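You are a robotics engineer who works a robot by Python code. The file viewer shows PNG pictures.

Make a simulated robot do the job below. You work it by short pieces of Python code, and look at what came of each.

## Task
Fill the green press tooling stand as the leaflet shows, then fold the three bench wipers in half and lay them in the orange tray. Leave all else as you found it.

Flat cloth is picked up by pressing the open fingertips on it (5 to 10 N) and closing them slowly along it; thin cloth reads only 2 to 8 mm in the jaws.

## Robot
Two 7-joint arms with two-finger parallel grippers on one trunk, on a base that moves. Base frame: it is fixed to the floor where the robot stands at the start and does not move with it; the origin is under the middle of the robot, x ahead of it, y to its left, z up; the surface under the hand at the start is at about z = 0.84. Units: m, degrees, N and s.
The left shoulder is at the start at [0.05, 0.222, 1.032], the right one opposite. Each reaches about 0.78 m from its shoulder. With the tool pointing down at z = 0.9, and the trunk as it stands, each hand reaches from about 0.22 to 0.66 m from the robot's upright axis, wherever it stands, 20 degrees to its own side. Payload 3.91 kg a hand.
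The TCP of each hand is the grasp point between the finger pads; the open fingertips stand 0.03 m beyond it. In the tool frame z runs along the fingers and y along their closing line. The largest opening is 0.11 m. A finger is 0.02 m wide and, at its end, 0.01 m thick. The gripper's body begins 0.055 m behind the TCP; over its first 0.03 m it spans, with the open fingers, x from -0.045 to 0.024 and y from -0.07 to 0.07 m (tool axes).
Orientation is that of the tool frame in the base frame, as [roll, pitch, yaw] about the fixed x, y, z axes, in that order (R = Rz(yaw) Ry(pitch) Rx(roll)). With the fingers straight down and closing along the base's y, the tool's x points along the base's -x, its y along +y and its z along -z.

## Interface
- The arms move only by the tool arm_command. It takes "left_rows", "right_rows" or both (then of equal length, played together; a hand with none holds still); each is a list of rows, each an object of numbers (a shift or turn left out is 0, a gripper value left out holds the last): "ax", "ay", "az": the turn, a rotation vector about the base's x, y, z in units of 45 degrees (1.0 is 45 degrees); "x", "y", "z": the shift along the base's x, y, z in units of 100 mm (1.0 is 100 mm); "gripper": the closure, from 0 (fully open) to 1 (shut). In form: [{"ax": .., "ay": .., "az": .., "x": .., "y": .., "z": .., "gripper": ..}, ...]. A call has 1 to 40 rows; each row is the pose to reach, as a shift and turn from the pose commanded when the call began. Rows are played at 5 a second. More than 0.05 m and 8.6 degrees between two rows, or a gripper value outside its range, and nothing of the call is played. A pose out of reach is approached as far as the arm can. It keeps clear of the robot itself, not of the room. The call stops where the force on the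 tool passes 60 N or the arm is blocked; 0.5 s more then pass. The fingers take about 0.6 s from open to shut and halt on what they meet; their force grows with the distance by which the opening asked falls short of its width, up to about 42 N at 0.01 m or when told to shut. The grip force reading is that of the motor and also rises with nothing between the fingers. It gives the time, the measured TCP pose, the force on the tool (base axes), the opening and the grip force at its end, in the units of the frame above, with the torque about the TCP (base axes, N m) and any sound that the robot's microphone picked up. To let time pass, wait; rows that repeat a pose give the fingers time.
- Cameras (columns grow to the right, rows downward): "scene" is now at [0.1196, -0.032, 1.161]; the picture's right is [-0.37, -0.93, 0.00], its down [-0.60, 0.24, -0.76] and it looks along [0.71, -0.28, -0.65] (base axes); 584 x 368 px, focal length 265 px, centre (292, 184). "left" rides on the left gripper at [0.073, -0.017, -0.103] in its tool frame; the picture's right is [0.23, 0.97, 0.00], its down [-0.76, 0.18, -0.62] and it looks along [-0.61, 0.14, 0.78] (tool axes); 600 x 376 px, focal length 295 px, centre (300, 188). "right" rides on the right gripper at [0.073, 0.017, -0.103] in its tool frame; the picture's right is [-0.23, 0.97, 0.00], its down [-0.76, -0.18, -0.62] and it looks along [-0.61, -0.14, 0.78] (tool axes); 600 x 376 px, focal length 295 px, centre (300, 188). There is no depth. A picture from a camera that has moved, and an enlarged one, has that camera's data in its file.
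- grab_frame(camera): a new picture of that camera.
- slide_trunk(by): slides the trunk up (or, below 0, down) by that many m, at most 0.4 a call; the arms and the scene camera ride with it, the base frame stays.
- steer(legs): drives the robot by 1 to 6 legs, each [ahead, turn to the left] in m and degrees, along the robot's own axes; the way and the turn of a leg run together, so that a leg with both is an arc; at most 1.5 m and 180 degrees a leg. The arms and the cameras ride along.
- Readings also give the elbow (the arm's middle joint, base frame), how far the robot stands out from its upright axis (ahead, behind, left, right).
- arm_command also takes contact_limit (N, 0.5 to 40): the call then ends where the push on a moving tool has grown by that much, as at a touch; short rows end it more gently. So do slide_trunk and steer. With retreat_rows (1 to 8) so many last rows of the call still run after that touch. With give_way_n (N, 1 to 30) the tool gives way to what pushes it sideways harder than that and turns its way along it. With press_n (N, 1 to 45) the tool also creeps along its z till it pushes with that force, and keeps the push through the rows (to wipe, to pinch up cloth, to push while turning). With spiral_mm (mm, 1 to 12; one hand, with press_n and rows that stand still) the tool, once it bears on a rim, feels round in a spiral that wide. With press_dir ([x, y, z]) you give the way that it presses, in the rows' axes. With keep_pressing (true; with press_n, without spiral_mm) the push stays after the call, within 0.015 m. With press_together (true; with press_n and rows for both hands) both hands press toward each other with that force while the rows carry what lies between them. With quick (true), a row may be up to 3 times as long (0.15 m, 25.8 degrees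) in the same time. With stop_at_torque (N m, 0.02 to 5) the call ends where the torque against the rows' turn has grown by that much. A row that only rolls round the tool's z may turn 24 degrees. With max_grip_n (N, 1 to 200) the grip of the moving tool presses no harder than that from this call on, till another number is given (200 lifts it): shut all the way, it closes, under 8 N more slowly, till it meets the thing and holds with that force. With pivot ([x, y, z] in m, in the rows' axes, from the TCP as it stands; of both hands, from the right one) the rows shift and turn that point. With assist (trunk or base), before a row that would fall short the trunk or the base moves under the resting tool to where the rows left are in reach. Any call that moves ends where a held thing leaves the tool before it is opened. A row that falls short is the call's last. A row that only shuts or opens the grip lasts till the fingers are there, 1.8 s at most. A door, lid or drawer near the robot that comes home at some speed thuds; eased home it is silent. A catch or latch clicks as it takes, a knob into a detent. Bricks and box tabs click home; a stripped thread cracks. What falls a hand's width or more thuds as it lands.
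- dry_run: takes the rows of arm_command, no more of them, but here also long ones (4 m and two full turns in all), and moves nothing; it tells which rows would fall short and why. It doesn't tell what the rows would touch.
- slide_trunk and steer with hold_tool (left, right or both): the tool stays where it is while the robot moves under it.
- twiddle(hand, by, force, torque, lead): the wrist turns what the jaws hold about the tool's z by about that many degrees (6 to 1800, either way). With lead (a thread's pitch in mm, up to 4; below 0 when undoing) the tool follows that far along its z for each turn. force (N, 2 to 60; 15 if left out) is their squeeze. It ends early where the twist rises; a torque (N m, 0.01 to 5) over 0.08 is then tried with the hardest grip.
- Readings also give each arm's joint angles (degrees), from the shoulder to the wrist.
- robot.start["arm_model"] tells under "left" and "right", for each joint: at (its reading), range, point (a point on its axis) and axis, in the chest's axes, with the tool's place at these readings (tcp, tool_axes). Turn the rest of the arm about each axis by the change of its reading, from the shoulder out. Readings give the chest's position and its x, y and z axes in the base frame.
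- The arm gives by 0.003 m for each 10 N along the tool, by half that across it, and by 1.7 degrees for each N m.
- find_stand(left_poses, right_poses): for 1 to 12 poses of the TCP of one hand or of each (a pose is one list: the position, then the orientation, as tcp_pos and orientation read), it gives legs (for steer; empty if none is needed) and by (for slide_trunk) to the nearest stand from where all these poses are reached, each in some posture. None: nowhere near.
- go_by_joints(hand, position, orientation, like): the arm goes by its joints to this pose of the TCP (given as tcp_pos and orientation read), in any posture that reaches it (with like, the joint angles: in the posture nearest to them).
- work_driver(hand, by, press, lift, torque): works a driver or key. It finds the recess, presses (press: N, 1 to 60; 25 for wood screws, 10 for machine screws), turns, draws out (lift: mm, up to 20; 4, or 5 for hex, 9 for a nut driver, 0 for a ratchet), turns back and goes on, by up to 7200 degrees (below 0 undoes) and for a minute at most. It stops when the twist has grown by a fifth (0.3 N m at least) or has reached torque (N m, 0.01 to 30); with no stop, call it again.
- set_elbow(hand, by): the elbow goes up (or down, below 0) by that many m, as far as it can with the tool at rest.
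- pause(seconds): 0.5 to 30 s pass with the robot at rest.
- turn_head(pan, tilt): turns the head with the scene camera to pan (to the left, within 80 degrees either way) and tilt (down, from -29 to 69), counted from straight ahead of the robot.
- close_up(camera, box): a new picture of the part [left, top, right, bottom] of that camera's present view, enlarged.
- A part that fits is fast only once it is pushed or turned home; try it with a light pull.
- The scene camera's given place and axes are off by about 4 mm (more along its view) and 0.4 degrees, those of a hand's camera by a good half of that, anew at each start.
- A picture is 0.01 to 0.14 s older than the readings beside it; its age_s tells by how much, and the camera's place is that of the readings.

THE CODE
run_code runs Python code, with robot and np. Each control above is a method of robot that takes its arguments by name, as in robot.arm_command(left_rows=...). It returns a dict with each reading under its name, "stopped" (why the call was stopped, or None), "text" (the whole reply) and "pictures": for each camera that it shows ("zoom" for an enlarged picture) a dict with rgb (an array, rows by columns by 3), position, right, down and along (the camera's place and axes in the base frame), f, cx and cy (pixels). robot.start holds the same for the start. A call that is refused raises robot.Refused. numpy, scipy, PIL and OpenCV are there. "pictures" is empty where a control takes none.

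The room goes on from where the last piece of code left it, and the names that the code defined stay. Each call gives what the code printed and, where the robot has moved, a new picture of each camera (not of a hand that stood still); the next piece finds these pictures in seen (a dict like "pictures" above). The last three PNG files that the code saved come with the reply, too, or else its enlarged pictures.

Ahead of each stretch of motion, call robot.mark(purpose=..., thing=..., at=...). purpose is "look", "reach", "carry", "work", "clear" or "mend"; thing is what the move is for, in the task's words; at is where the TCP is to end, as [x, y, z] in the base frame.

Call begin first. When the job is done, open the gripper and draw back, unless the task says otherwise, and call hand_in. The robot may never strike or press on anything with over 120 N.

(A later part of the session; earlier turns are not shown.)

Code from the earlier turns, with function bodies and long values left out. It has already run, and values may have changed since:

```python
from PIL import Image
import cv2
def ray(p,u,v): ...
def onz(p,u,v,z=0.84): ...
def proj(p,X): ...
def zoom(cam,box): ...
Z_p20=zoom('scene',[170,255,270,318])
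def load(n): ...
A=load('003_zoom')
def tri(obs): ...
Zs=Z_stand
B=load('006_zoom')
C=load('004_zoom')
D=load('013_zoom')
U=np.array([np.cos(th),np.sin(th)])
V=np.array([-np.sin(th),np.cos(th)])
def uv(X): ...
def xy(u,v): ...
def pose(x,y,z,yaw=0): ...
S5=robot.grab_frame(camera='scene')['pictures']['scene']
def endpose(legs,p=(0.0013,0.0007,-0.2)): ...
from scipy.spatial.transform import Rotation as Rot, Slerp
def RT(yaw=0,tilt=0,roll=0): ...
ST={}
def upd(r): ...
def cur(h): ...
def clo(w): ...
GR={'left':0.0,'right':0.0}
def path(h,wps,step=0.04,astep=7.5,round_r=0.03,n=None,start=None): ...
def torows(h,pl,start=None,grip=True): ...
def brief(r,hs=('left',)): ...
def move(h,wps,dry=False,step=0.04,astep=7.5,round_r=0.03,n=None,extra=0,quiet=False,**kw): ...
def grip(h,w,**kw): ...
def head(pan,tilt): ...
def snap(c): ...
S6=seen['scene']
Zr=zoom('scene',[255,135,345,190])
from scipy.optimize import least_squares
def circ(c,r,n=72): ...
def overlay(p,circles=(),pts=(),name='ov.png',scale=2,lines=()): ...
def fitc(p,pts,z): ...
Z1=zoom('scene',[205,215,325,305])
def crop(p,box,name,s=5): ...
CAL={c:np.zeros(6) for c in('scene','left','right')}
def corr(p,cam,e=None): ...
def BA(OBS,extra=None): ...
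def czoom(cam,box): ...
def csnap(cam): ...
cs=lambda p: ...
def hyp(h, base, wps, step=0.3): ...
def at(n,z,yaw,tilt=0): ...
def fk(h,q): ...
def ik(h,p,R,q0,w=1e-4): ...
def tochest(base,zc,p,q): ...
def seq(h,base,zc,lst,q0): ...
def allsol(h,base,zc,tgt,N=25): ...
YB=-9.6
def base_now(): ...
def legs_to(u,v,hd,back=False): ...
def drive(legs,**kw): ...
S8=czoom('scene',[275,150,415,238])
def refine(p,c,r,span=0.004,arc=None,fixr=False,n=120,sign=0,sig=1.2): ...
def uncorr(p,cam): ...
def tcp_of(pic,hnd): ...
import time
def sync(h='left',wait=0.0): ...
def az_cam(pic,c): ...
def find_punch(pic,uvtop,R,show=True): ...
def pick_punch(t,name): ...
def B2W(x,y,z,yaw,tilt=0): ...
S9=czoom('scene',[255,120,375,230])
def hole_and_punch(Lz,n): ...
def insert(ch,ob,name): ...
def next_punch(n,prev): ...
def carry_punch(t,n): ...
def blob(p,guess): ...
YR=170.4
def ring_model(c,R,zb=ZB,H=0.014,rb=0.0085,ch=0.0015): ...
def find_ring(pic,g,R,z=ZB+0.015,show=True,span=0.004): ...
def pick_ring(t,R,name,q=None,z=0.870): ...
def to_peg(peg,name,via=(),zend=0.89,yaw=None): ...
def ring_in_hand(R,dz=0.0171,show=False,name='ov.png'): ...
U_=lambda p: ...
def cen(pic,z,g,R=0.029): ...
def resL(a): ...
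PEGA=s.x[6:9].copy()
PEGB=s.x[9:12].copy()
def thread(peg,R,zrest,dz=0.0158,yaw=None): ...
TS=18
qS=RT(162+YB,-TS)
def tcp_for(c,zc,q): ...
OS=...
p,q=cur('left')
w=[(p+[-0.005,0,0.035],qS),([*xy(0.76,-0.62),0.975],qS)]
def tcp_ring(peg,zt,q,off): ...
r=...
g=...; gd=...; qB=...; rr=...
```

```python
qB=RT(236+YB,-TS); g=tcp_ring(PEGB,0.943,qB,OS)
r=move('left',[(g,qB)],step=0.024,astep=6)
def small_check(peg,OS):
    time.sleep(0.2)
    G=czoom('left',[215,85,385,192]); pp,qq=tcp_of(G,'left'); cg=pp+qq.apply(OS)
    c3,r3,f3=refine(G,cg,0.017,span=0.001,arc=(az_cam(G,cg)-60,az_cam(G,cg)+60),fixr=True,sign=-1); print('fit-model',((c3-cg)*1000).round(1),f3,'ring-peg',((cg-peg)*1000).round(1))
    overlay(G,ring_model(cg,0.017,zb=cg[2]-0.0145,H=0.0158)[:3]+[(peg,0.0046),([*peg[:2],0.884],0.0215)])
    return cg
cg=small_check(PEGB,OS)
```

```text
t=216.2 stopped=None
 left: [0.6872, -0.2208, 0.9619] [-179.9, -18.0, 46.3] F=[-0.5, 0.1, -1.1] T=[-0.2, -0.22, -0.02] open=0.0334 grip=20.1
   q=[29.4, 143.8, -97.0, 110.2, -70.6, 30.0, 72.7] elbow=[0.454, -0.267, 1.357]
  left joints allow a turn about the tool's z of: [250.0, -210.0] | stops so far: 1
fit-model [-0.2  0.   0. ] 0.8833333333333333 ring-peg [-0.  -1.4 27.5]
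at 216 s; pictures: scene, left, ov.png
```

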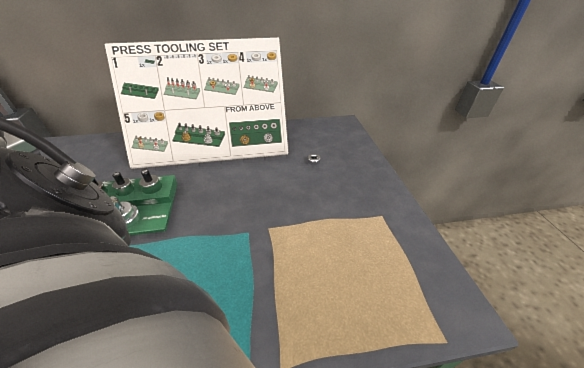

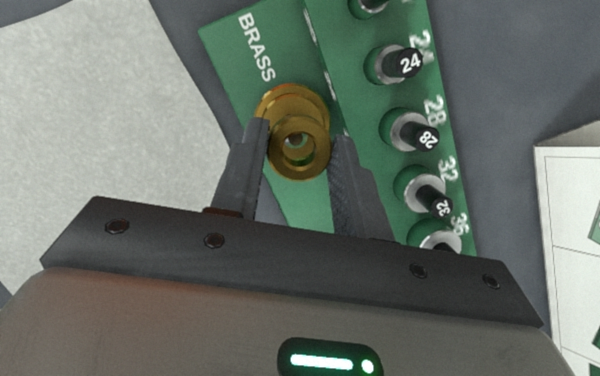

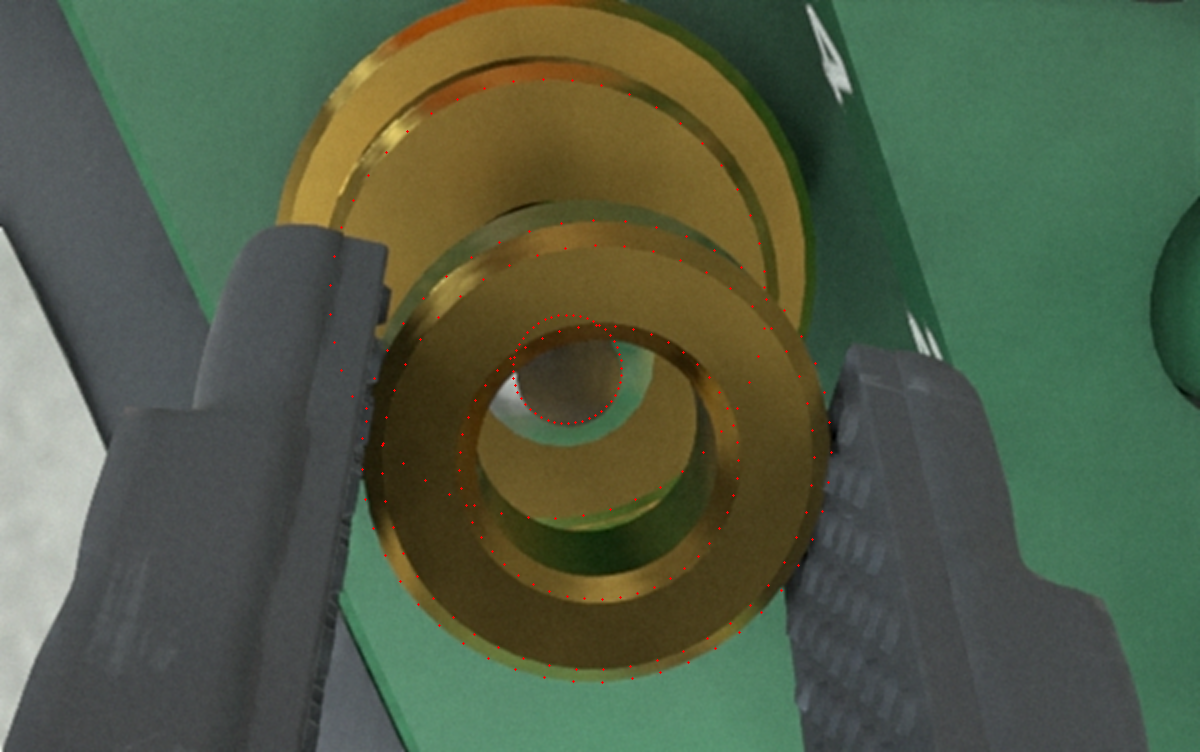

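```python
sync(); p,q=cur('left'); t=p[:2]-(cg-PEGB)[:2]
r=move('left',[([*t,0.953],qB),([*t,0.912],qB)],step=0.008,round_r=0.003,contact_limit=8)
if r['left_tcp_pos'][2]<0.9195:
    sync(); p,q=cur('left'); t=np.array([0.7438,-0.8183]); qA=RT(YR-10)
    w=[([p[0],p[1],0.978],q,0.048),([*xy(0.76,-0.4),0.978],RT(YR+10,-6),0.05),([*t,0.955],qA,0.052),([*t,0.915],qA,0.052)]
    rr=move('left',w+[([*t,0.8718],qA)],dry=True)
    if 'every row' in rr['text']:
        robot.mark(purpose='clear',thing='small brass ring',at=[p[0],p[1],0.978])
        grip('left',0.048); sync()
        robot.mark(purpose='reach',thing='small aluminium ring',at=[*t,0.872])
        r=move('left',w,round_r=0.02)
        time.sleep(0.2)
        Lz=czoom('left',[210,55,390,168]); c1,c2=find_ring(Lz,t,0.017,z=0.856,span=0.002); print(c1[:2]-t)
```

```text
t=218.9 stopped=stopped in row 8 (left hand): the force on the tool changed by as much as was asked; the commanded pose now lies on the row's line, as far along as the tool got
 left: [0.6881, -0.2197, 0.9173] [-180.0, -18.1, 46.3] F=[-0.7, 0.4, 1.3] T=[-0.41, 0.08, 0.0] open=0.0334 grip=20.5
   q=[25.7, 136.2, -100.8, 108.7, -75.7, 21.5, 80.1] elbow=[0.49, -0.276, 1.339]
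  left joints allow a turn about the tool's z of: [250.0, -220.0] | stops so far: 1 | stopped in row 8 (left hand): the force on the tool changed by as much as was asked; the commanded pose now lies on the row's line, as far along as the tool got
20 rows: left hand would fall short: row 18, 19, 20 (row 18: joint 1, 2 at its end (1 is at the shoulder); short by 0.011 m and 0.0 degrees; another posture of the arm reaches the last pose; with assist the robot looks for a place from which the rows are in reach)
at 219 s; pictures: scene, left
```

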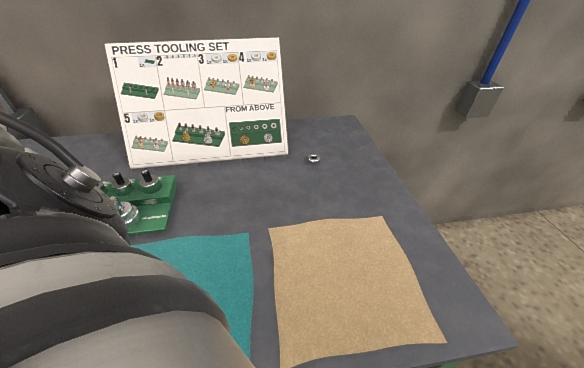

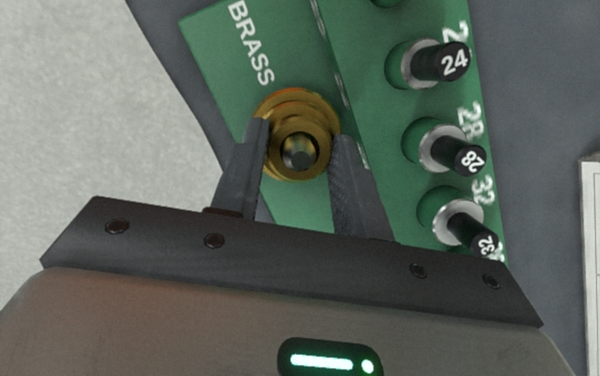

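```python
def basetuple(): b=ST['robot x, y, heading']; u_=uv(np.array(b[:2])); return (float(np.array(b[:2])@U),float(np.array(b[:2])@V),b[2])
def toworld(P,base=None,zc=None):
    base=basetuple() if base is None else base; zc=ST['chest position'][2] if zc is None else zc
    return Rot.from_euler('z',base[2],degrees=True).apply(P)+[*xy(base[0],base[1]),zc]
def ikw(h,p,q,q0,base=None,zc=None):
    base=basetuple() if base is None else base; zc=ST['chest position'][2] if zc is None else zc
    return ik(h,*tochest(base,zc,p,q),q0)
def sweep(h,qa,qb,n=9):
    for s_ in np.linspace(0,1,n):
        qq_=np.array(qa)+(np.array(qb)-np.array(qa))*s_; a,Rm,pts=fk(h,qq_); W=toworld(np.vstack([a,pts[5],pts[3],a+Rm@[0.1,-0.017,-0.103]]))
        print(round(s_,2),*[f"{n_}({uv(x)[0]:.2f},{uv(x)[1]:.2f},{x[2]:.2f})" for n_,x in zip(('tcp','wr','el','cam'),W)],'tilt',round(np.degrees(np.arccos(-Rm[2,2]))))
sync(); p,q=cur('left'); t=np.array([0.7438,-0.8183])
qa,e=ikw('left',[p[0],p[1],0.99],q,ST['left_joint angles']); print(qa.round(),e)
for yw in (170,150):
    qb,e=ikw('left',[*t,0.98],RT(yw+YB),[85,45,-85,50,-92,85,60]); print(qb.round(),e); sweep('left',qa,qb)
```

```text
[ -6. 145. -97. 111.  18.  19.   0.] 3.304861864552335e-06
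[ 89.  47. -86.  51. -93.  92.  48.] 1.876947894949952e-08
0.0 tcp(0.71,-0.10,0.99) wr(0.68,-0.15,1.17) el(0.57,-0.30,1.39) cam(0.74,-0.04,1.12) tilt 18
0.12 tcp(0.72,-0.15,0.92) wr(0.71,-0.14,1.10) el(0.58,-0.24,1.35) cam(0.77,-0.06,1.02) tilt 4
0.25 tcp(0.73,-0.21,0.86) wr(0.74,-0.17,1.04) el(0.60,-0.20,1.29) cam(0.80,-0.11,0.93) tilt 14
0.38 tcp(0.74,-0.28,0.81) wr(0.78,-0.22,0.99) el(0.62,-0.20,1.22) cam(0.84,-0.19,0.87) tilt 24
0.5 tcp(0.76,-0.36,0.79) wr(0.82,-0.30,0.96) el(0.64,-0.21,1.17) cam(0.88,-0.29,0.84) tilt 29
0.62 tcp(0.79,-0.45,0.79) wr(0.86,-0.40,0.96) el(0.67,-0.26,1.13) cam(0.91,-0.40,0.84) tilt 29
0.75 tcp(0.82,-0.53,0.82) wr(0.88,-0.50,1.00) el(0.69,-0.32,1.11) cam(0.95,-0.51,0.88) tilt 23
0.88 tcp(0.85,-0.61,0.89) wr(0.89,-0.60,1.07) el(0.70,-0.38,1.12) cam(0.97,-0.60,0.97) tilt 13
code78:12: RuntimeWarning: invalid value encountered in arccos
  print(round(s_,2),*[f"{n_}({uv(x)[0]:.2f},{uv(x)[1]:.2f},{x[2]:.2f})" for n_,x in zip(('tcp','wr','el','cam'),W)],'tilt',round(np.degrees(np.arccos(-Rm[2,2]))))
Traceback (most recent call last):
  File "code78", line 16, in <module>
    qb,e=ikw('left',[*t,0.98],RT(yw+YB),[85,45,-85,50,-92,85,60]); print(qb.round(),e); sweep('left',qa,qb)
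                                                                                        ~~~~~^^^^^^^^^^^^^^
  File "code78", line 12, in sweep
    print(round(s_,2),*[f"{n_}({uv(x)[0]:.2f},{uv(x)[1]:.2f},{x[2]:.2f})" for n_,x in zip(('tcp','wr','el','cam'),W)],'tilt',round(np.degrees(np.arccos(-Rm[2,2]))))
                                                                                                                             ~~~~~^^^^^^^^^^^^^^^^^^^^^^^^^^^^^^^^^
ValueError: cannot convert float NaN to integer
at 219 s; pictures: none, as the robot has not moved
```

```python
robot.mark(purpose='clear',thing='small brass ring',at=[p[0],p[1],0.978])
grip('left',0.048); sync(); p,q=cur('left')
r=move('left',[([p[0],p[1],0.972],q),([*xy(0.725,-0.17),0.982],RT(YR+25,-6))],round_r=0.012,step=0.035)
robot.mark(purpose='reach',thing='small aluminium ring',at=[*t,0.872])
r=upd(robot.set_elbow(hand='left',by=-0.19)); brief(r)
sync(); qA=RT(YR-10)
w=[([*xy(0.76,-0.4),0.98],RT(YR+5),0.05),([*t,0.955],qA,0.052),([*t,0.915],qA,0.052)]
rr=move('left',w+[([*t,0.8718],qA),([*t,0.96],qA),([*PEGA[:2],0.96],RT(YR)),([*PEGA[:2],0.91],RT(YR))],dry=True)
```

```text
t=219.5 stopped=None
 left: [0.6882, -0.2197, 0.9173] [-180.0, -18.1, 46.3] F=[-0.1, 0.6, 0.7] T=[-0.42, 0.09, 0.0] open=0.0483 grip=0.0
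   q=[25.6, 136.2, -100.8, 108.7, -75.7, 21.4, 80.1] elbow=[0.49, -0.276, 1.339]
  left joints allow a turn about the tool's z of: [250.0, -220.0] | stops so far: 1
t=221.4 stopped=None
 left: [0.6869, -0.2877, 0.9825] [179.8, -6.1, 15.5] F=[0.7, 0.8, -0.9] T=[-0.41, -0.02, 0.01] open=0.0483 grip=0.0
   q=[41.8, 144.3, -88.1, 109.2, -61.6, 49.0, 36.5] elbow=[0.435, -0.233, 1.332]
  left joints allow a turn about the tool's z of: [210.0, -230.0] | stops so far: 1
t=223.3 stopped=None
 left: [0.687, -0.2875, 0.9824] [179.7, -6.1, 15.5] F=[-0.1, 0.9, 0.5] T=[-0.23, -0.11, 0.02] open=0.0483 grip=0.1
   q=[94.7, 142.8, -88.3, 109.2, -96.2, 91.1, 45.1] elbow=[0.409, -0.167, 1.144]
  stops so far: 1
32 rows: every row is in reach
at 223 s; pictures: scene, left
```

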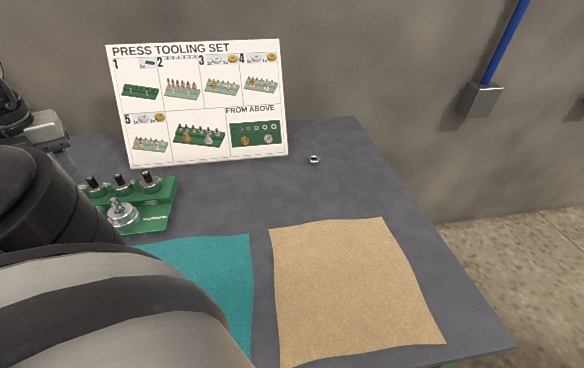

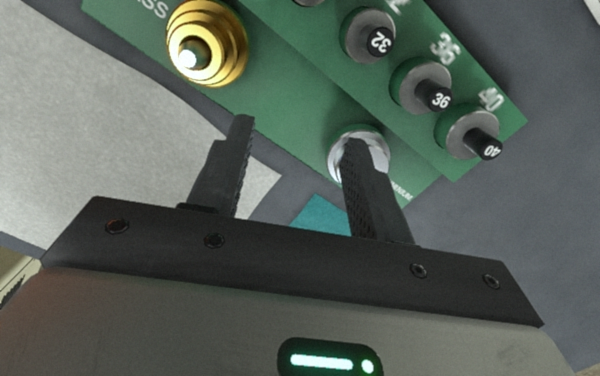

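```python
r=move('left',w,round_r=0.02)
time.sleep(0.2)
Lz=czoom('left',[210,55,390,168]); c1,c2=find_ring(Lz,t,0.017,z=0.856,span=0.002); print(c1[:2]-t)
```

```text
t=227.0 stopped=None
 left: [0.7451, -0.8181, 0.9147] [179.9, 0.2, -19.6] F=[0.4, 0.8, 0.7] T=[-0.25, 0.06, 0.01] open=0.0513 grip=0.0
   q=[85.4, 45.2, -93.8, 47.0, -87.4, 82.7, 45.7] elbow=[0.608, -0.567, 1.14]
  left joints allow a turn about the tool's z of: [210.0, -120.0] | stops so far: 1
bore [ 0.7428 -0.8204  0.856 ] 0.0102 1.0 top face [ 0.7428 -0.8203  0.856 ] 0.0156 0.88
[-0.00100428 -0.00206188]
at 227 s; pictures: scene, left, ov.png
```

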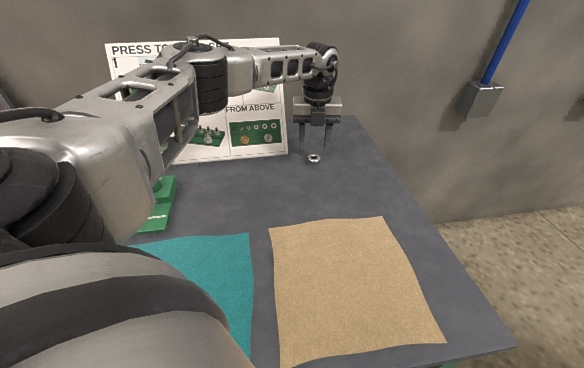

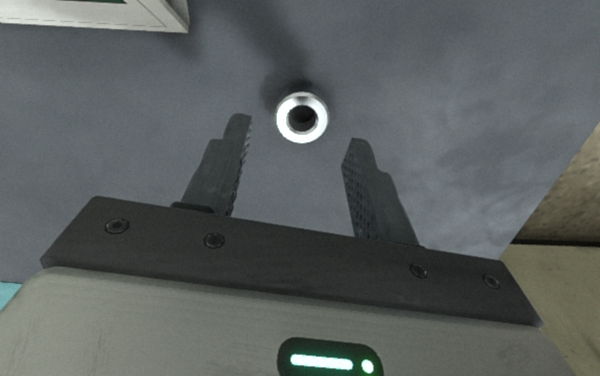

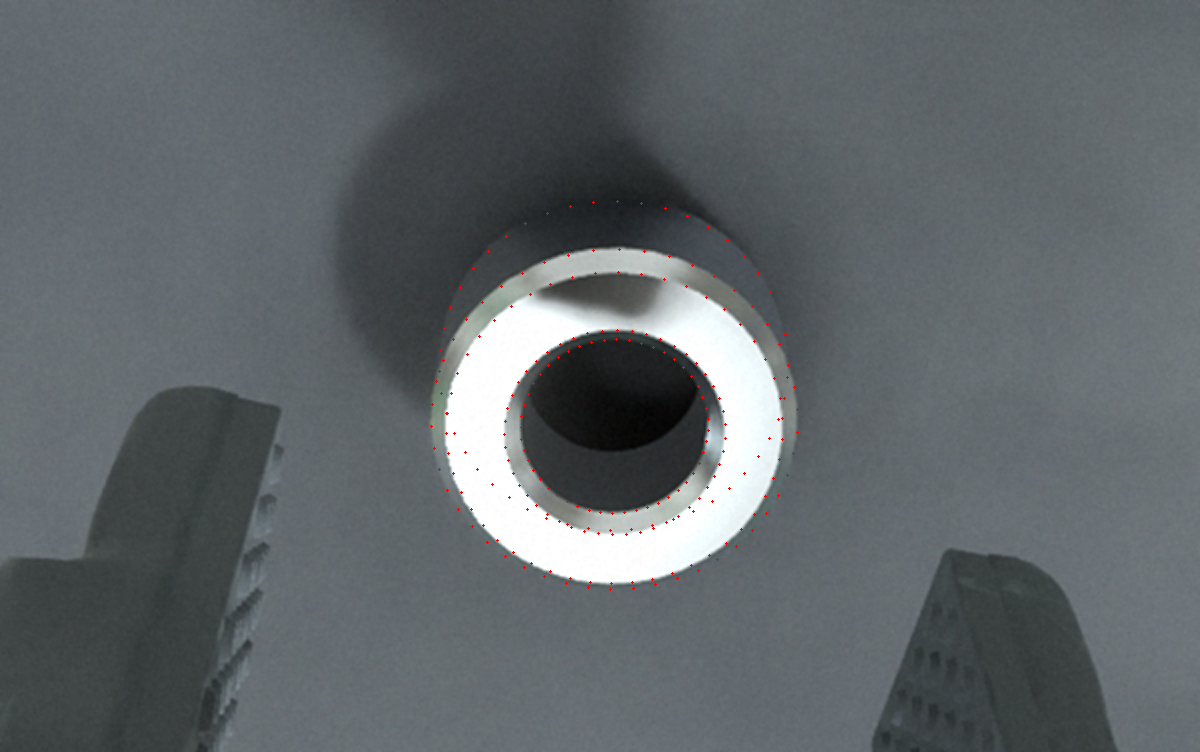

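```python
sync(); t=c1[:2]
move('left',[([*t,0.8718],qA,0.05)],step=0.018,quiet=True); r=grip('left',0.0)
G,o=ring_in_hand(0.017,dz=0.016)
if r['left_opening']>0.03 and abs(o[0])<2.5:
    sync(); p,q=cur('left'); t=(PEGA-RT(YR).apply([o[0]/1000,o[1]/1000,0]))[:2]
    robot.mark(purpose='carry',thing='small aluminium ring',at=[*t,0.916])
    r=move('left',[([p[0],p[1],0.90],q),([*xy(0.75,-0.62),0.945],q),([*xy(0.72,-0.36),0.964],RT(YR)),([*t,0.962],RT(YR))],step=0.03,round_r=0.025)
    if r['left_opening']>0.03: r=thread(PEGA,0.017,0.916,dz=0.016)
```

```text
t=229.4 stopped=None
 left: [0.7445, -0.819, 0.8719] [180.0, -0.3, -19.7] F=[0.1, -0.1, 0.6] T=[-0.24, 0.1, -0.12] open=0.0327 grip=19.3
   q=[80.7, 43.5, -93.9, 44.2, -87.6, 77.7, 44.8] elbow=[0.604, -0.573, 1.121]
  left joints allow a turn about the tool's z of: [210.0, -120.0] | stops so far: 1
bore [ 0.7431 -0.8195  0.8559] 0.0101 0.87 top face [ 0.7432 -0.8194  0.8559] 0.0153 0.8
in tool [-2.0e-02 -1.0e-02  1.6e+01]
t=233.9 stopped=None
 left: [0.6675, -0.3619, 0.9616] [180.0, -0.3, -9.8] F=[0.5, 0.6, -0.7] T=[-0.29, 0.01, 0.03] open=0.0327 grip=18.8
   q=[91.6, 135.6, -92.2, 115.4, -91.6, 89.3, 33.8] elbow=[0.444, -0.178, 1.154]
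  left joints allow a turn about the tool's z of: [200.0, -140.0] | stops so far: 1
bore [ 0.6666 -0.363   0.9456] 0.0097 0.86 top face [ 0.6676 -0.3622  0.9456] 0.0166 0.78
in tool [ 0.55  0.41 16.  ]
ring-peg [ 0.1 -0.3 29.9]
t=236.8 stopped=stopped in row 8 (left hand): the force on the tool changed by as much as was asked; the commanded pose now lies on the row's line, as far along as the tool got
 left: [0.6678, -0.362, 0.9159] [180.0, 0.0, -9.5] F=[-0.4, 0.3, 0.9] T=[-0.09, -0.15, 0.06] open=0.0327 grip=19.5
   q=[92.5, 134.7, -101.1, 114.2, -95.5, 82.3, 34.2] elbow=[0.448, -0.18, 1.147]
  left joints allow a turn about the tool's z of: [200.0, -140.0] | stops so far: 1 | stopped in row 8 (left hand): the force on the tool changed by as much as was asked; the commanded pose now lies on the row's line, as far along as the tool got
at 237 s; pictures: scene, left, 401_zoom.png, 404_zoom.png
```

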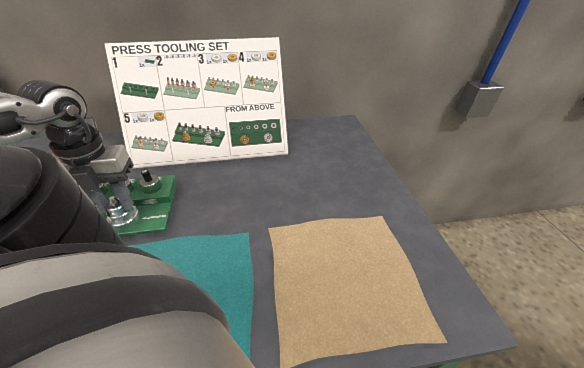

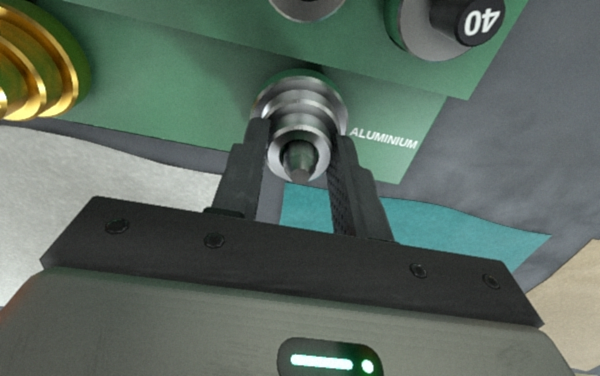

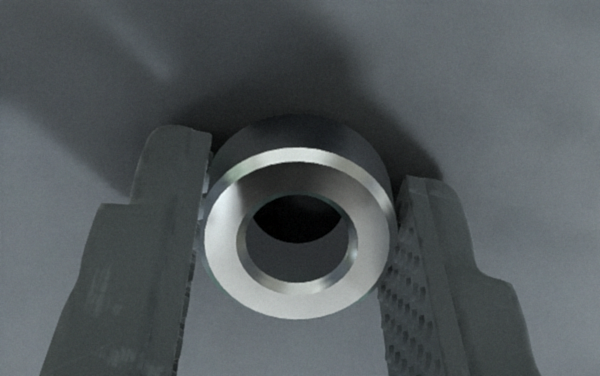

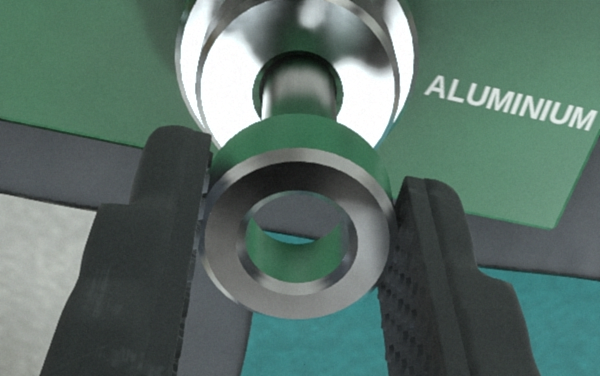

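```python
# refit head camera on points known from the hand camera
known={'pegB':PEGB,'pegA':PEGA,'aluL':np.array([0.4736,0.057,0.8557]),'brL':np.array([0.6877,-0.5424,0.8557]),'aluM':np.array([0.9822,0.0989,0.8557]),'brM':np.array([1.0066,0.1942,0.8557]),
 'brS':np.array([0.8685,-0.9048,0.8557]),'aluS':np.array([0.7428,-0.8203,0.8557])}
Us=lambda p:uncorr(p,'scene')
ob=[('pegB',A,154,141),('pegB',Zs,174,143),('pegA',A,359,124),('pegA',Zs,424,155),('aluL',B,455,163),('aluL',Z_p20,438,201),('aluL',Z1,428,279),('brL',C,96,231),('brL',D,101,253),('aluM',Zr,340,191),('brM',Zr,186,157),
 ('brS',Us(S9),384,36),('aluS',Us(S9),350,127),('brL',Us(S9),10,234),('pegB',Us(S8),220,170),('pegA',Us(S8),452,128),('aluS',D,346,135),('brS',D,298,77)]
def rs(e): return np.r_[e/np.r_[.004,.004,.008,[np.radians(.4)]*3],np.ravel([(proj(corr(p_,'scene',e),known[n])-[u_,v_])/1.5 for n,p_,u_,v_ in ob])]
s=least_squares(rs,CAL['scene'],x_scale=0.001,loss='soft_l1'); print((s.x[:3]*1000).round(1),np.degrees(s.x[3:]).round(2),np.sqrt(np.mean(s.fun**2)).round(2)); CAL['scene']=s.x.copy()
def topview(p,box,z=0.842,res=0.001,name=None,grid=True,marks=()):
    u0,u1,v0,v1=box; us=np.arange(u1,u0,-res); vs=np.arange(v1,v0,-res); UU,VV=np.meshgrid(us,vs,indexing='ij')
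    X=np.stack([UU*U[0]+VV*V[0],UU*U[1]+VV*V[1],0*UU+z],-1)-np.array(p['position']); a=X@np.array(p['along'])
    mx=(p['cx']+p['f']*(X@np.array(p['right']))/a-0.5).astype(np.float32); my=(p['cy']+p['f']*(X@np.array(p['down']))/a-0.5).astype(np.float32)
    im=cv2.remap(np.ascontiguousarray(p['rgb']),mx,my,cv2.INTER_CUBIC)
    if name:
        o=im.copy()
        if grid:
            for u_ in np.arange(np.ceil(u0/0.05)*0.05,u1,0.05):
                y=int((u1-u_)/res); cv2.line(o,(0,y),(12,y),(255,255,0),1); cv2.putText(o,f'{u_:.2f}',(14,y+4),0,0.4,(255,255,0),1)
                for v_ in np.arange(np.ceil(v0/0.05)*0.05,v1,0.05): cv2.drawMarker(o,(int((v1-v_)/res),y),(255,255,0),cv2.MARKER_CROSS,5,1)
            for v_ in np.arange(np.ceil(v0/0.05)*0.05,v1,0.05):
                x=int((v1-v_)/res); cv2.putText(o,f'{v_:.2f}',(x-16,12),0,0.4,(255,255,0),1)
        for m in marks: cv2.circle(o,(int((v1-m[1])/res),int((u1-m[0])/res)),4,(255,0,0),1)
        Image.fromarray(o).save(name)
    return im
St=czoom('scene',[235,205,475,368]); topview(St,(0.36,0.70,-0.83,-0.48),res=0.0005,name='tan.png')
topview(corr(S6,'scene'),(0.62,0.94,0.02,0.46),z=0.891,res=0.0005,name='tray.png')
topview(corr(S5,'scene'),(0.36,0.92,-0.62,0.46),name='all.png')
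```

```text
[1.2 4.4 3.5] [ 0.25  0.42 -0.11] 0.57
at 237 s; pictures: tan.png, tray.png, all.png
```

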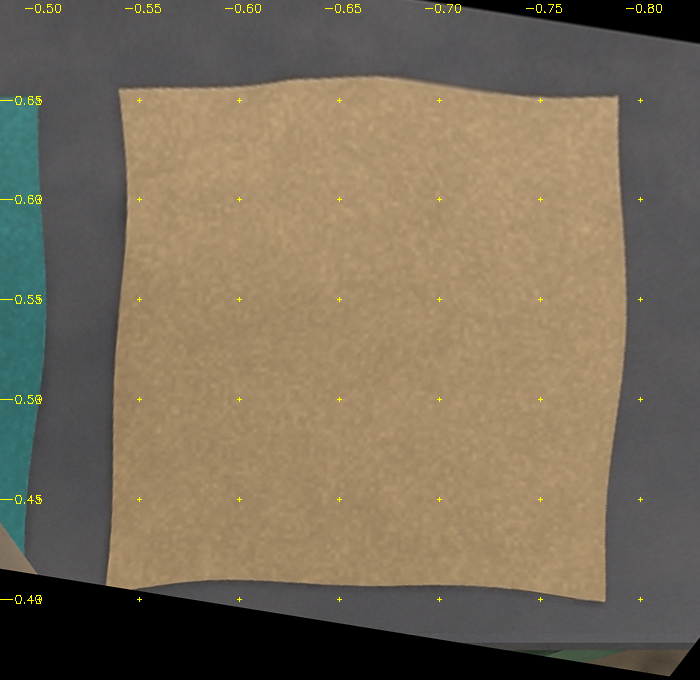

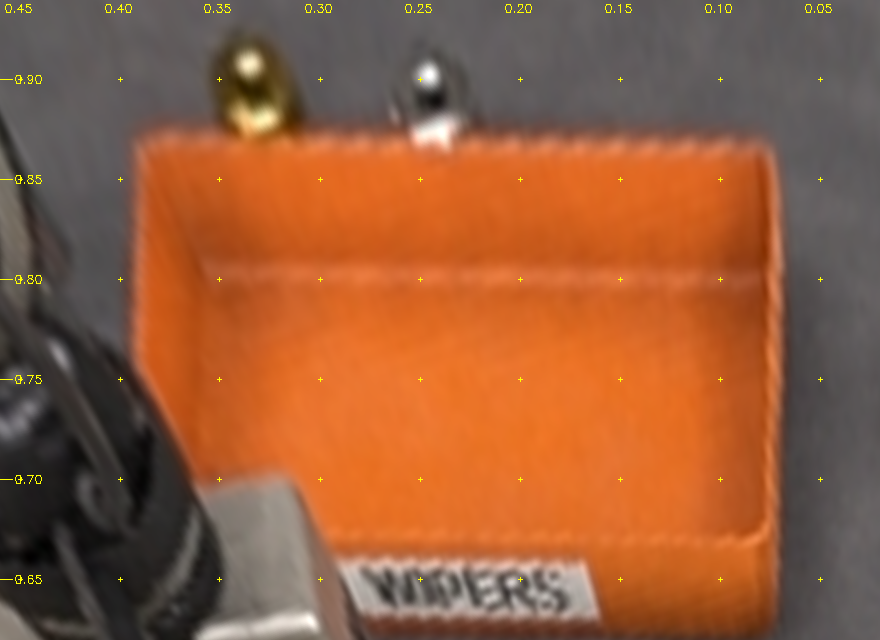

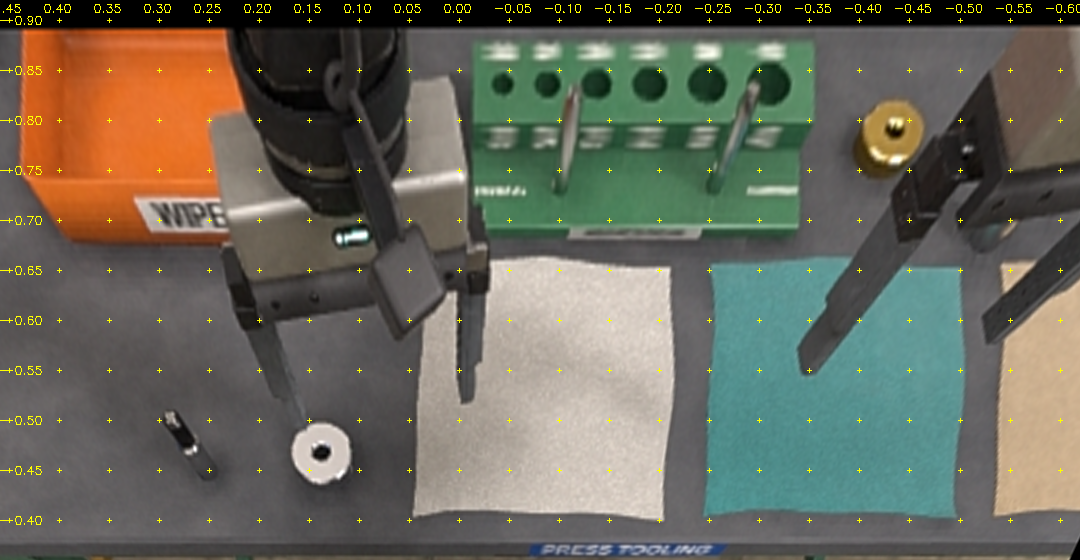

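```python
def RW(roll=0,yaw=90):
    # fingers lean forward (+u) by roll degrees; closing line along u
    return Rot.from_rotvec(np.radians(-roll)*np.r_[V,0])*RT(yaw+YB)
def Puv(u,v,z): return np.r_[xy(u,v),z]
print(RW(20).apply([0,0,1]))
zc=1.158
qL0=[88,60,-88,100,-90,85,-10]
for name,qR0 in (('A',[88,60,88,100,90,85,-150]),('B',[88,60,88,100,-90,-85,30]),('C',[88,60,88,100,90,85,100]),('D',[88,60,88,100,90,-85,30])):
  print(name)
  qL,qR=qL0,qR0
  for lab,base,(u_,vl,vr,z,ro) in (('tan',(0.197,-0.483,-15+YB),(0.53,-0.562,-0.768,0.87,0)),('trayhi',(0.195,0.13,8+YB),(0.83,0.333,0.127,1.0,18)),('traylo',(0.195,0.13,8+YB),(0.71,0.333,0.127,0.88,18)),
        ('white',(0.195,0.13,8+YB),(0.53,0.02,-0.19,0.87,0)),('teal',(0.195,0.13,-35+YB),(0.53,-0.272,-0.48,0.87,0))):
    qL,e1=ikw('left',Puv(u_,vl,z),RW(ro),qL,base,zc); qR,e2=ikw('right',Puv(u_,vr,z),RW(ro),qR,base,zc)
    print('  ',lab,qL.round(),round(e1,3),qR.round(),round(e2,3))
print(ST['right_joint angles'])
```

```text
[ 0.33723051 -0.05703827 -0.93969262]
A
   tan [  77.   18.  -96.  109. -105.   84.   17.] 0.0 [113. -21. 145. 101.  74.  58.  12.] 0.08
   trayhi [ 91.  11. -88.  44. -99.  77. -65.] 0.0 [103. -21. 145.  24.  35.  72. 105.] 0.032
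   traylo [  84.   32. -100.   88. -110.   66.  -36.] 0.0 [ 81. -21. 145.   4.  24.  83. 120.] 0.108
   white [  79.  -14.  -98.   81. -100.   83.   -2.] 0.0 [106. -21. 128. 128.  98.  55.  -6.] 0.0
   teal [  78.  -21.  -90.   33. -100.   81.   -0.] 0.012 [ 82.   5. 118.   8.  64.  78.  43.] 0.001
B
   tan [  77.   18.  -96.  109. -105.   84.   17.] 0.0 [114. -21. 145. 112. -91. -57. 170.] 0.087
   trayhi [ 91.  11. -88.  44. -99.  77. -65.] 0.0 [113. -21. 145.  83. -61. -51. 170.] 0.18
   traylo [  84.   32. -100.   88. -110.   66.  -36.] 0.0 [104. -21. 145.  94. -62. -62. 170.] 0.174
   white [  79.  -14.  -98.   81. -100.   83.   -2.] 0.0 [122.  -4. 144. 128. -90. -32. 170.] 0.002
   teal [  78.  -21.  -90.   33. -100.   81.   -0.] 0.012 [ 94. -16. 121.  67. -90. -58. 170.] 0.078
C
   tan [  77.   18.  -96.  109. -105.   84.   17.] 0.0 [168. 145. 144. 140. 162.  89. 121.] 0.171
   trayhi [ 91.  11. -88.  44. -99.  77. -65.] 0.0 [168. 145. 145. 138. 151.  55. 155.] 0.331
   traylo [  84.   32. -100.   88. -110.   66.  -36.] 0.0 [168. 145. 145. 133. 162.  57. 152.] 0.216
   white [  79.  -14.  -98.   81. -100.   83.   -2.] 0.0 [151. 107. 145. 142. 162.  78. 170.] 0.17
   teal [  78.  -21.  -90.   33. -100.   81.   -0.] 0.012 [168.  81. 145. 119. 162.  14. 170.] 0.303
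D
   tan [  77.   18.  -96.  109. -105.   84.   17.] 0.0 [114. -21. 145. 112. -91. -57. 170.] 0.087
   trayhi [ 91.  11. -88.  44. -99.  77. -65.] 0.0 [113. -21. 145.  83. -61. -51. 170.] 0.18
   traylo [  84.   32. -100.   88. -110.   66.  -36.] 0.0 [104. -21. 145.  94. -62. -62. 170.] 0.174
   white [  79.  -14.  -98.   81. -100.   83.   -2.] 0.0 [122.  -4. 144. 128. -90. -32. 170.] 0.002
   teal [  78.  -21.  -90.   33. -100.   81.   -0.] 0.012 [ 94. -16. 121.  67. -90. -58. 170.] 0.078
[-15.8, 117.9, 15.8, 118.3, 113.0, -76.0, 33.2]
at 237 s; pictures: none, as the robot has not moved
```

```python
sols=allsol('right',(0.197,-0.483,-15+YB),zc,(Puv(0.53,-0.768,0.87),RW(0)),N=60)
for s_ in sorted(sols):
    if -0.12<s_[1][2]<0.1 and s_[1][1]<-0.3: print(s_)
```

```text
([57.0, 47.0, -69.0, 112.0, -112.0, 94.0, 135.0], [0.23, -0.43, -0.11])
([59.0, 48.0, -71.0, 112.0, -111.0, 93.0, 135.0], [0.24, -0.43, -0.11])
([60.0, 48.0, -72.0, 112.0, -110.0, 92.0, 135.0], [0.24, -0.43, -0.1])
([75.0, 49.0, -91.0, 112.0, -104.0, 82.0, 139.0], [0.25, -0.44, -0.05])
([75.0, 49.0, -91.0, 112.0, -104.0, 82.0, 139.0], [0.25, -0.44, -0.05])
([81.0, 49.0, -98.0, 112.0, -101.0, 78.0, 139.0], [0.26, -0.43, -0.04])
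([94.0, 47.0, -115.0, 112.0, 84.0, -69.0, -39.0], [0.27, -0.43, 0.01])
([94.0, 47.0, -115.0, 112.0, 84.0, -69.0, -39.0], [0.27, -0.43, 0.01])
([107.0, 40.0, -132.0, 112.0, -88.0, 57.0, 141.0], [0.28, -0.4, 0.06])
([115.0, 33.0, -143.0, 112.0, 99.0, -48.0, -40.0], [0.29, -0.38, 0.09])
at 237 s; pictures: none, as the robot has not moved
```

```python
qL0=[80,18,-96,109,-105,84,17]; qR0=[85,48,-100,112,80,-78,-40]
def chk(lab,base,u_,vl,vr,z,ro,zc=1.158):
    qL,e1=ikw('left',Puv(u_,vl,z),RW(ro),qL0,(base[0],base[1],base[2]+YB),zc); qR,e2=ikw('right',Puv(u_,vr,z),RW(ro),qR0,(base[0],base[1],base[2]+YB),zc)
    print(lab,base,qL.round(),round(e1,3),qR.round(),round(e2,3))
chk('tan',(0.197,-0.483,-15),0.53,-0.562,-0.768,0.87,0)
for b in ((0.195,0.13,8),(0.195,0.15,5),(0.195,0.10,10),(0.18,0.15,6)):
    chk('hi',b,0.83,0.333,0.127,1.0,18); chk('lo',b,0.71,0.333,0.127,0.88,18); chk('white',b,0.53,0.02,-0.19,0.87,0)
for b in ((0.195,0.13,-40),(0.195,0.13,-45),(0.195,0.10,-38),(0.195,0.10,-43)):
    chk('teal',b,0.53,-0.272,-0.48,0.87,0)
```

```text
tan (0.197, -0.483, -15) [  78.   18.  -97.  109. -104.   84.   17.] 0.0 [  83.   49. -101.  112.   80.  -77.  -40.] 0.0
hi (0.195, 0.13, 8) [ 92.  11. -88.  44. -98.  77. -65.] 0.0 [ 94.  12. -94.  54.  81. -79. -38.] 0.0
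lo (0.195, 0.13, 8) [  84.   32.  -99.   88. -110.   66.  -36.] 0.0 [ 82.  23. -98.  90.  65. -75. -10.] 0.0
white (0.195, 0.13, 8) [  77.  -14.  -97.   81. -102.   85.   -2.] 0.0 [  81.   91. -104.  128.   76.  -72.  -43.] 0.0
hi (0.195, 0.15, 5) [ 92.  15. -88.  50. -99.  77. -59.] 0.0 [ 94.  10. -94.  52.  82. -78. -41.] 0.0
lo (0.195, 0.15, 5) [  84.   34. -100.   91. -111.   67.  -32.] 0.0 [ 82.  22. -98.  90.  65. -75. -13.] 0.0
white (0.195, 0.15, 5) [  77.  -15.  -96.   79. -102.   85.   -1.] 0.0 [  84.   89. -105.  124.   77.  -73.  -47.] 0.0
hi (0.195, 0.1, 10) [ 91.   9. -87.  38. -98.  76. -70.] 0.0 [ 94.  10. -94.  52.  81. -79. -36.] 0.0
lo (0.195, 0.1, 10) [  83.   33.  -98.   86. -109.   65.  -41.] 0.0 [ 82.  21. -98.  88.  65. -76.  -8.] 0.0
white (0.195, 0.1, 10) [  77.  -10.  -97.   85. -102.   84.   -3.] 0.0 [  81.   90. -104.  131.   74.  -73.  -36.] 0.0
hi (0.18, 0.15, 6) [ 92.   8. -88.  38. -98.  76. -66.] 0.0 [ 94.   9. -94.  47.  82. -78. -45.] 0.0
lo (0.18, 0.15, 6) [  84.   30.  -99.   85. -110.   66.  -35.] 0.0 [ 83.  23. -98.  87.  66. -74. -15.] 0.0
white (0.18, 0.15, 6) [  77.  -16.  -96.   74. -102.   84.   -4.] 0.0 [  85.   88. -105.  122.   78.  -73.  -48.] 0.0
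teal (0.195, 0.13, -40) [ 78. -16. -90.  35. -99.  83.   2.] 0.0 [  81.    7.  -97.    8.   97.  -77. -129.] 0.015
teal (0.195, 0.13, -45) [ 78.  -6. -90.  48. -99.  83.   9.] 0.0 [  82.    1. -109.    8.  108.  -74. -129.] 0.029
teal (0.195, 0.1, -38) [  78.  -10.  -91.   49. -100.   83.    8.] 0.0 [  81.   15.  -92.   25.   90.  -80. -118.] 0.0
teal (0.195, 0.1, -43) [  78.   -1.  -91.   58. -100.   83.   13.] 0.0 [  82.    1. -109.    8.  108.  -77. -127.] 0.009
at 237 s; pictures: none, as the robot has not moved
```

```python
sync(); p,q=cur('left')
robot.mark(purpose='clear',thing='small aluminium ring',at=[*xy(0.62,-0.45),1.0])
grip('left',0.05); sync()
r=move('left',[([p[0],p[1],0.975],q),(Puv(0.60,-0.50,1.0),RT(YB+115),0.055)],round_r=0.015,astep=8.2)
pr,qr=B2W(0.38,-0.23,1.02,105)
robot.mark(purpose='reach',thing='tan wiper',at=Puv(0.528,-0.768,0.871).tolist())
try:
    r=upd(robot.go_by_joints(hand='right',position=[float(a) for a in pr],orientation=[float(a) for a in qr.as_euler('xyz',degrees=True)],like=[90,52,-90,112,88,-88,-35])); brief(r,('right',))
except robot.Refused as e: print('refused',e)
```

```text
t=237.3 stopped=None
 left: [0.6678, -0.362, 0.9153] [180.0, 0.0, -9.5] F=[0.8, 0.8, 0.4] T=[-0.24, 0.01, -0.04] open=0.0498 grip=0.1
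   q=[92.5, 134.7, -101.2, 114.2, -95.5, 82.2, 34.2] elbow=[0.448, -0.18, 1.147]
  left joints allow a turn about the tool's z of: [200.0, -140.0] | stops so far: 1
t=240.1 stopped=None
 left: [0.5095, -0.5928, 1.0003] [179.6, 0.1, -74.9] F=[0.6, 0.2, -1.1] T=[-0.17, 0.01, 0.08] open=0.0559 grip=0.0
   q=[91.4, 94.4, -83.1, 142.2, -83.1, 95.1, 36.9] elbow=[0.599, -0.319, 1.162]
  left joints allow a turn about the tool's z of: [210.0, -130.0] | stops so far: 1
t=244.2 stopped=None
 right: [0.0751, -0.952, 1.0195] [-180.0, -0.3, -138.8] F=[1.6, 0.0, -0.1] T=[0.0, 0.26, -0.12] open=0.1098 grip=0.0
   q=[93.9, 58.7, -84.6, 118.2, 95.7, -96.9, -44.8] elbow=[-0.208, -0.913, 1.174]
  stops so far: 1
at 244 s; pictures: scene, right, left
```

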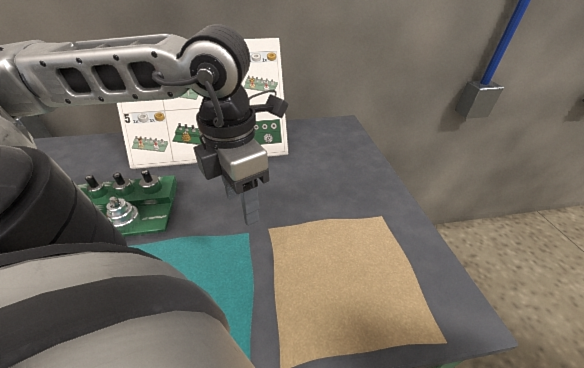

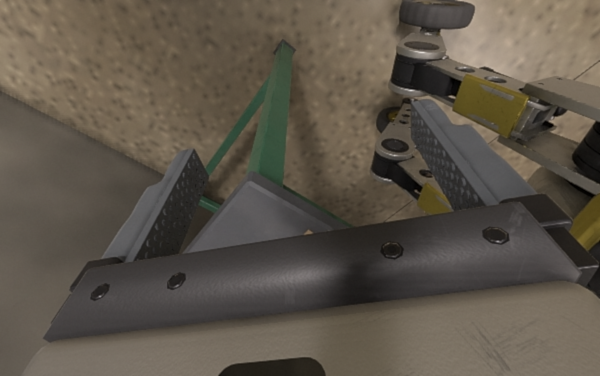

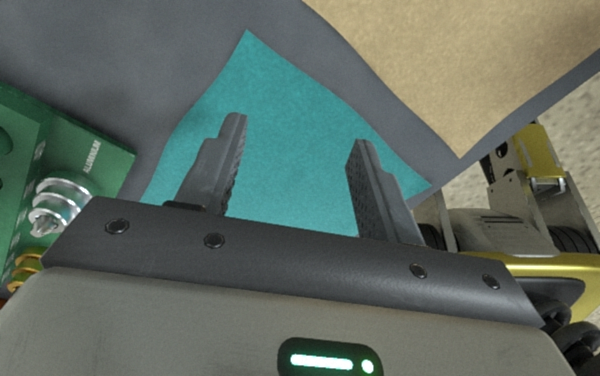

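```python
Rp=csnap('right'); b=basetuple()
for n,(u_,v_,z) in dict(w1a=(400,12,0.06),w1b=(475,12,0.06),w1c=(437,0,0.06),w2=(378,118,0.06),foot1=(283,39,0),foot2=(294,48,0),foot3=(274,47,0)).items():
    X=onz(Rp,u_,v_,z); d=uv(X)-np.array(b[:2]); print(n,uv(X),'r',np.linalg.norm(d).round(3),'az',np.degrees(np.arctan2(d[1],d[0])).round(), 'rel',(np.degrees(np.arctan2(d[1],d[0]))-(b[2]-YB)).round())
Z=czoom('right',[250,0,500,157])
```

```text
w1a [ 0.092 -0.644] r 0.192 az -123.0 rel -69.0
w1b [-0.051 -0.459] r 0.25 az 174.0 rel 229.0
w1c [ 0.002 -0.579] r 0.218 az -154.0 rel -100.0
w2 [ 0.38  -0.435] r 0.189 az 15.0 rel 69.0
foot1 [ 0.39  -0.883] r 0.444 az -64.0 rel -10.0
foot2 [ 0.39  -0.835] r 0.401 az -61.0 rel -7.0
foot3 [ 0.43  -0.893] r 0.471 az -60.0 rel -6.0
at 244 s; pictures: 416_zoom.png
```

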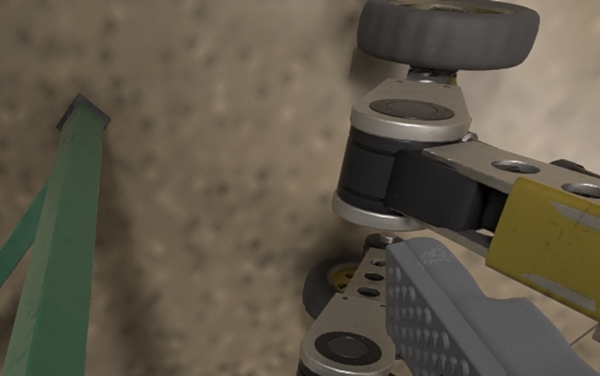

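```python
def move2(wl,wr,dry=False,step=0.04,astep=7.5,round_r=0.03,n=None,extra=0,quiet=False,**kw):
    if n is None: n=max(len(path('left',wl,step,astep,round_r)),len(path('right',wr,step,astep,round_r)))
    rows={}; last={}
    for h,w_ in (('left',wl),('right',wr)):
        pl=path(h,w_,step,astep,round_r,n); pl=pl+[pl[-1]]*extra
        g=any(len(x)>2 and x[2] is not None for x in w_)
        rows[h+'_rows']=torows(h,pl,grip=g)
        if g: last[h]=pl[-1][2]
    if dry:
        r=robot.dry_run(**rows); print(n,'rows:',r['text']); return r
    r=upd(robot.arm_command(**rows,**kw)); GR.update(last)
    if not quiet: brief(r,('left','right'))
    return r
r=drive([[0,39]])
W0=0.056
wl=[(Puv(0.532,-0.562,0.97),RW(0),W0),(Puv(0.532,-0.562,0.895),RW(0),W0)]
wr=[(Puv(0.528,-0.768,0.97),RW(0),W0),(Puv(0.528,-0.768,0.895),RW(0),W0)]
rr=move2(wl,wr,dry=True,astep=8.2)
if 'every row' in rr['text']:
    r=move2(wl,wr,astep=8.2)
    head(-10,58)
```

```text
t=246.7 stopped=None
 left: [0.4769, -0.3298, 1.0001] [179.6, 0.1, -36.8] F=[0.8, 1.8, 0.0] T=[-0.41, -0.19, 0.15] open=0.0559 grip=0.1
   q=[95.6, 94.5, -87.3, 142.3, -83.3, 95.2, 37.1] elbow=[0.379, -0.059, 1.161]
 right: [0.3558, -0.8799, 1.0203] [-180.0, -0.2, -101.0] F=[1.7, 0.0, 0.5] T=[0.12, 0.35, -0.05] open=0.1098 grip=0.0
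   q=[93.8, 58.7, -84.4, 118.3, 95.9, -97.0, -44.7] elbow=[0.109, -1.024, 1.174]
  stops so far: 1
base [  0.198  -0.483 -16.4  ] [0.45, 0.29, 0.58, 0.53]
11 rows: every row is in reach
t=249.4 stopped=None
 left: [0.4308, -0.6432, 0.895] [180.0, 0.1, -99.6] F=[0.0, 0.7, -0.4] T=[-0.31, -0.04, -0.03] open=0.0559 grip=0.0
   q=[83.3, 19.3, -97.8, 110.0, -99.4, 82.9, 17.7] elbow=[0.544, -0.381, 1.1239]
 right: [0.3926, -0.8453, 0.895] [179.9, -0.2, -99.4] F=[-0.3, -0.2, 1.0] T=[0.04, 0.05, 0.18] open=0.0562 grip=0.0
   q=[80.5, 48.3, -93.2, 112.2, 80.1, -83.1, -41.5] elbow=[0.159, -1.009, 1.124]
  left joints allow a turn about the tool's z of: [190.0, -160.0] | right joints allow a turn about the tool's z of: [210.0, -130.0] | stops so far: 1
at 251 s; pictures: scene, right, left
```

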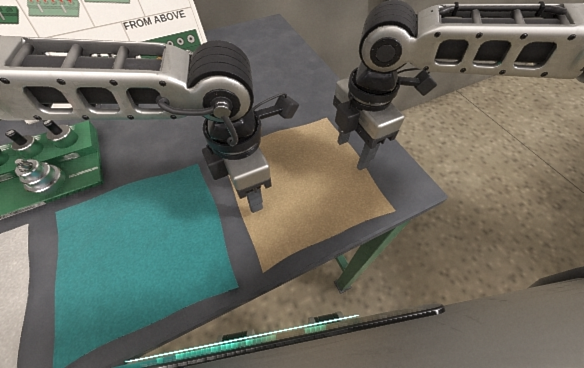

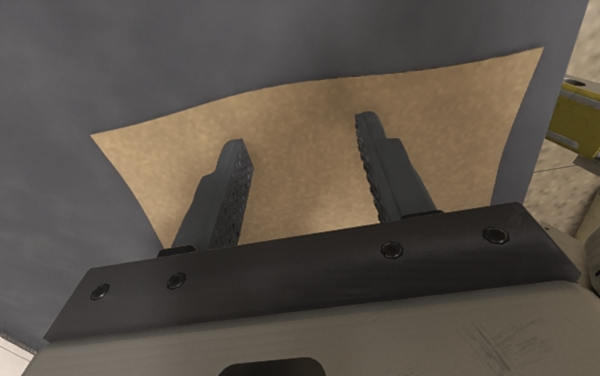

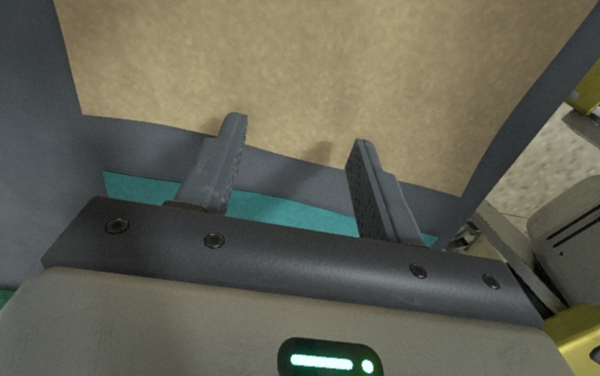

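```python
Lc=csnap('left'); Rc=csnap('right')
a,b_=onz(Lc,82,115,0.843),onz(Lc,460,197,0.843); print('left corners',uv(a),uv(b_),uv((a+b_)/2),'edge',uv(onz(Lc,290,155,0.843)),'tcp',uv(tcp_of(Lc,'left')[0]))
a,b_=onz(Rc,90,135,0.843),onz(Rc,544,46,0.843); print('right corners',uv(a),uv(b_),uv((a+b_)/2),'edge',uv(onz(Rc,300,81,0.843)),'tcp',uv(tcp_of(Rc,'right')[0]))
Sc=csnap('scene'); topview(Sc,(0.36,0.70,-0.83,-0.2),name='tan.png')
```

```text
left corners [ 0.655 -0.54 ] [ 0.406 -0.533] [ 0.531 -0.536] edge [ 0.532 -0.54 ] tcp [ 0.531 -0.562]
right corners [ 0.652 -0.789] [ 0.403 -0.782] [ 0.528 -0.786] edge [ 0.524 -0.793] tcp [ 0.528 -0.769]
at 251 s; pictures: tan.png
```

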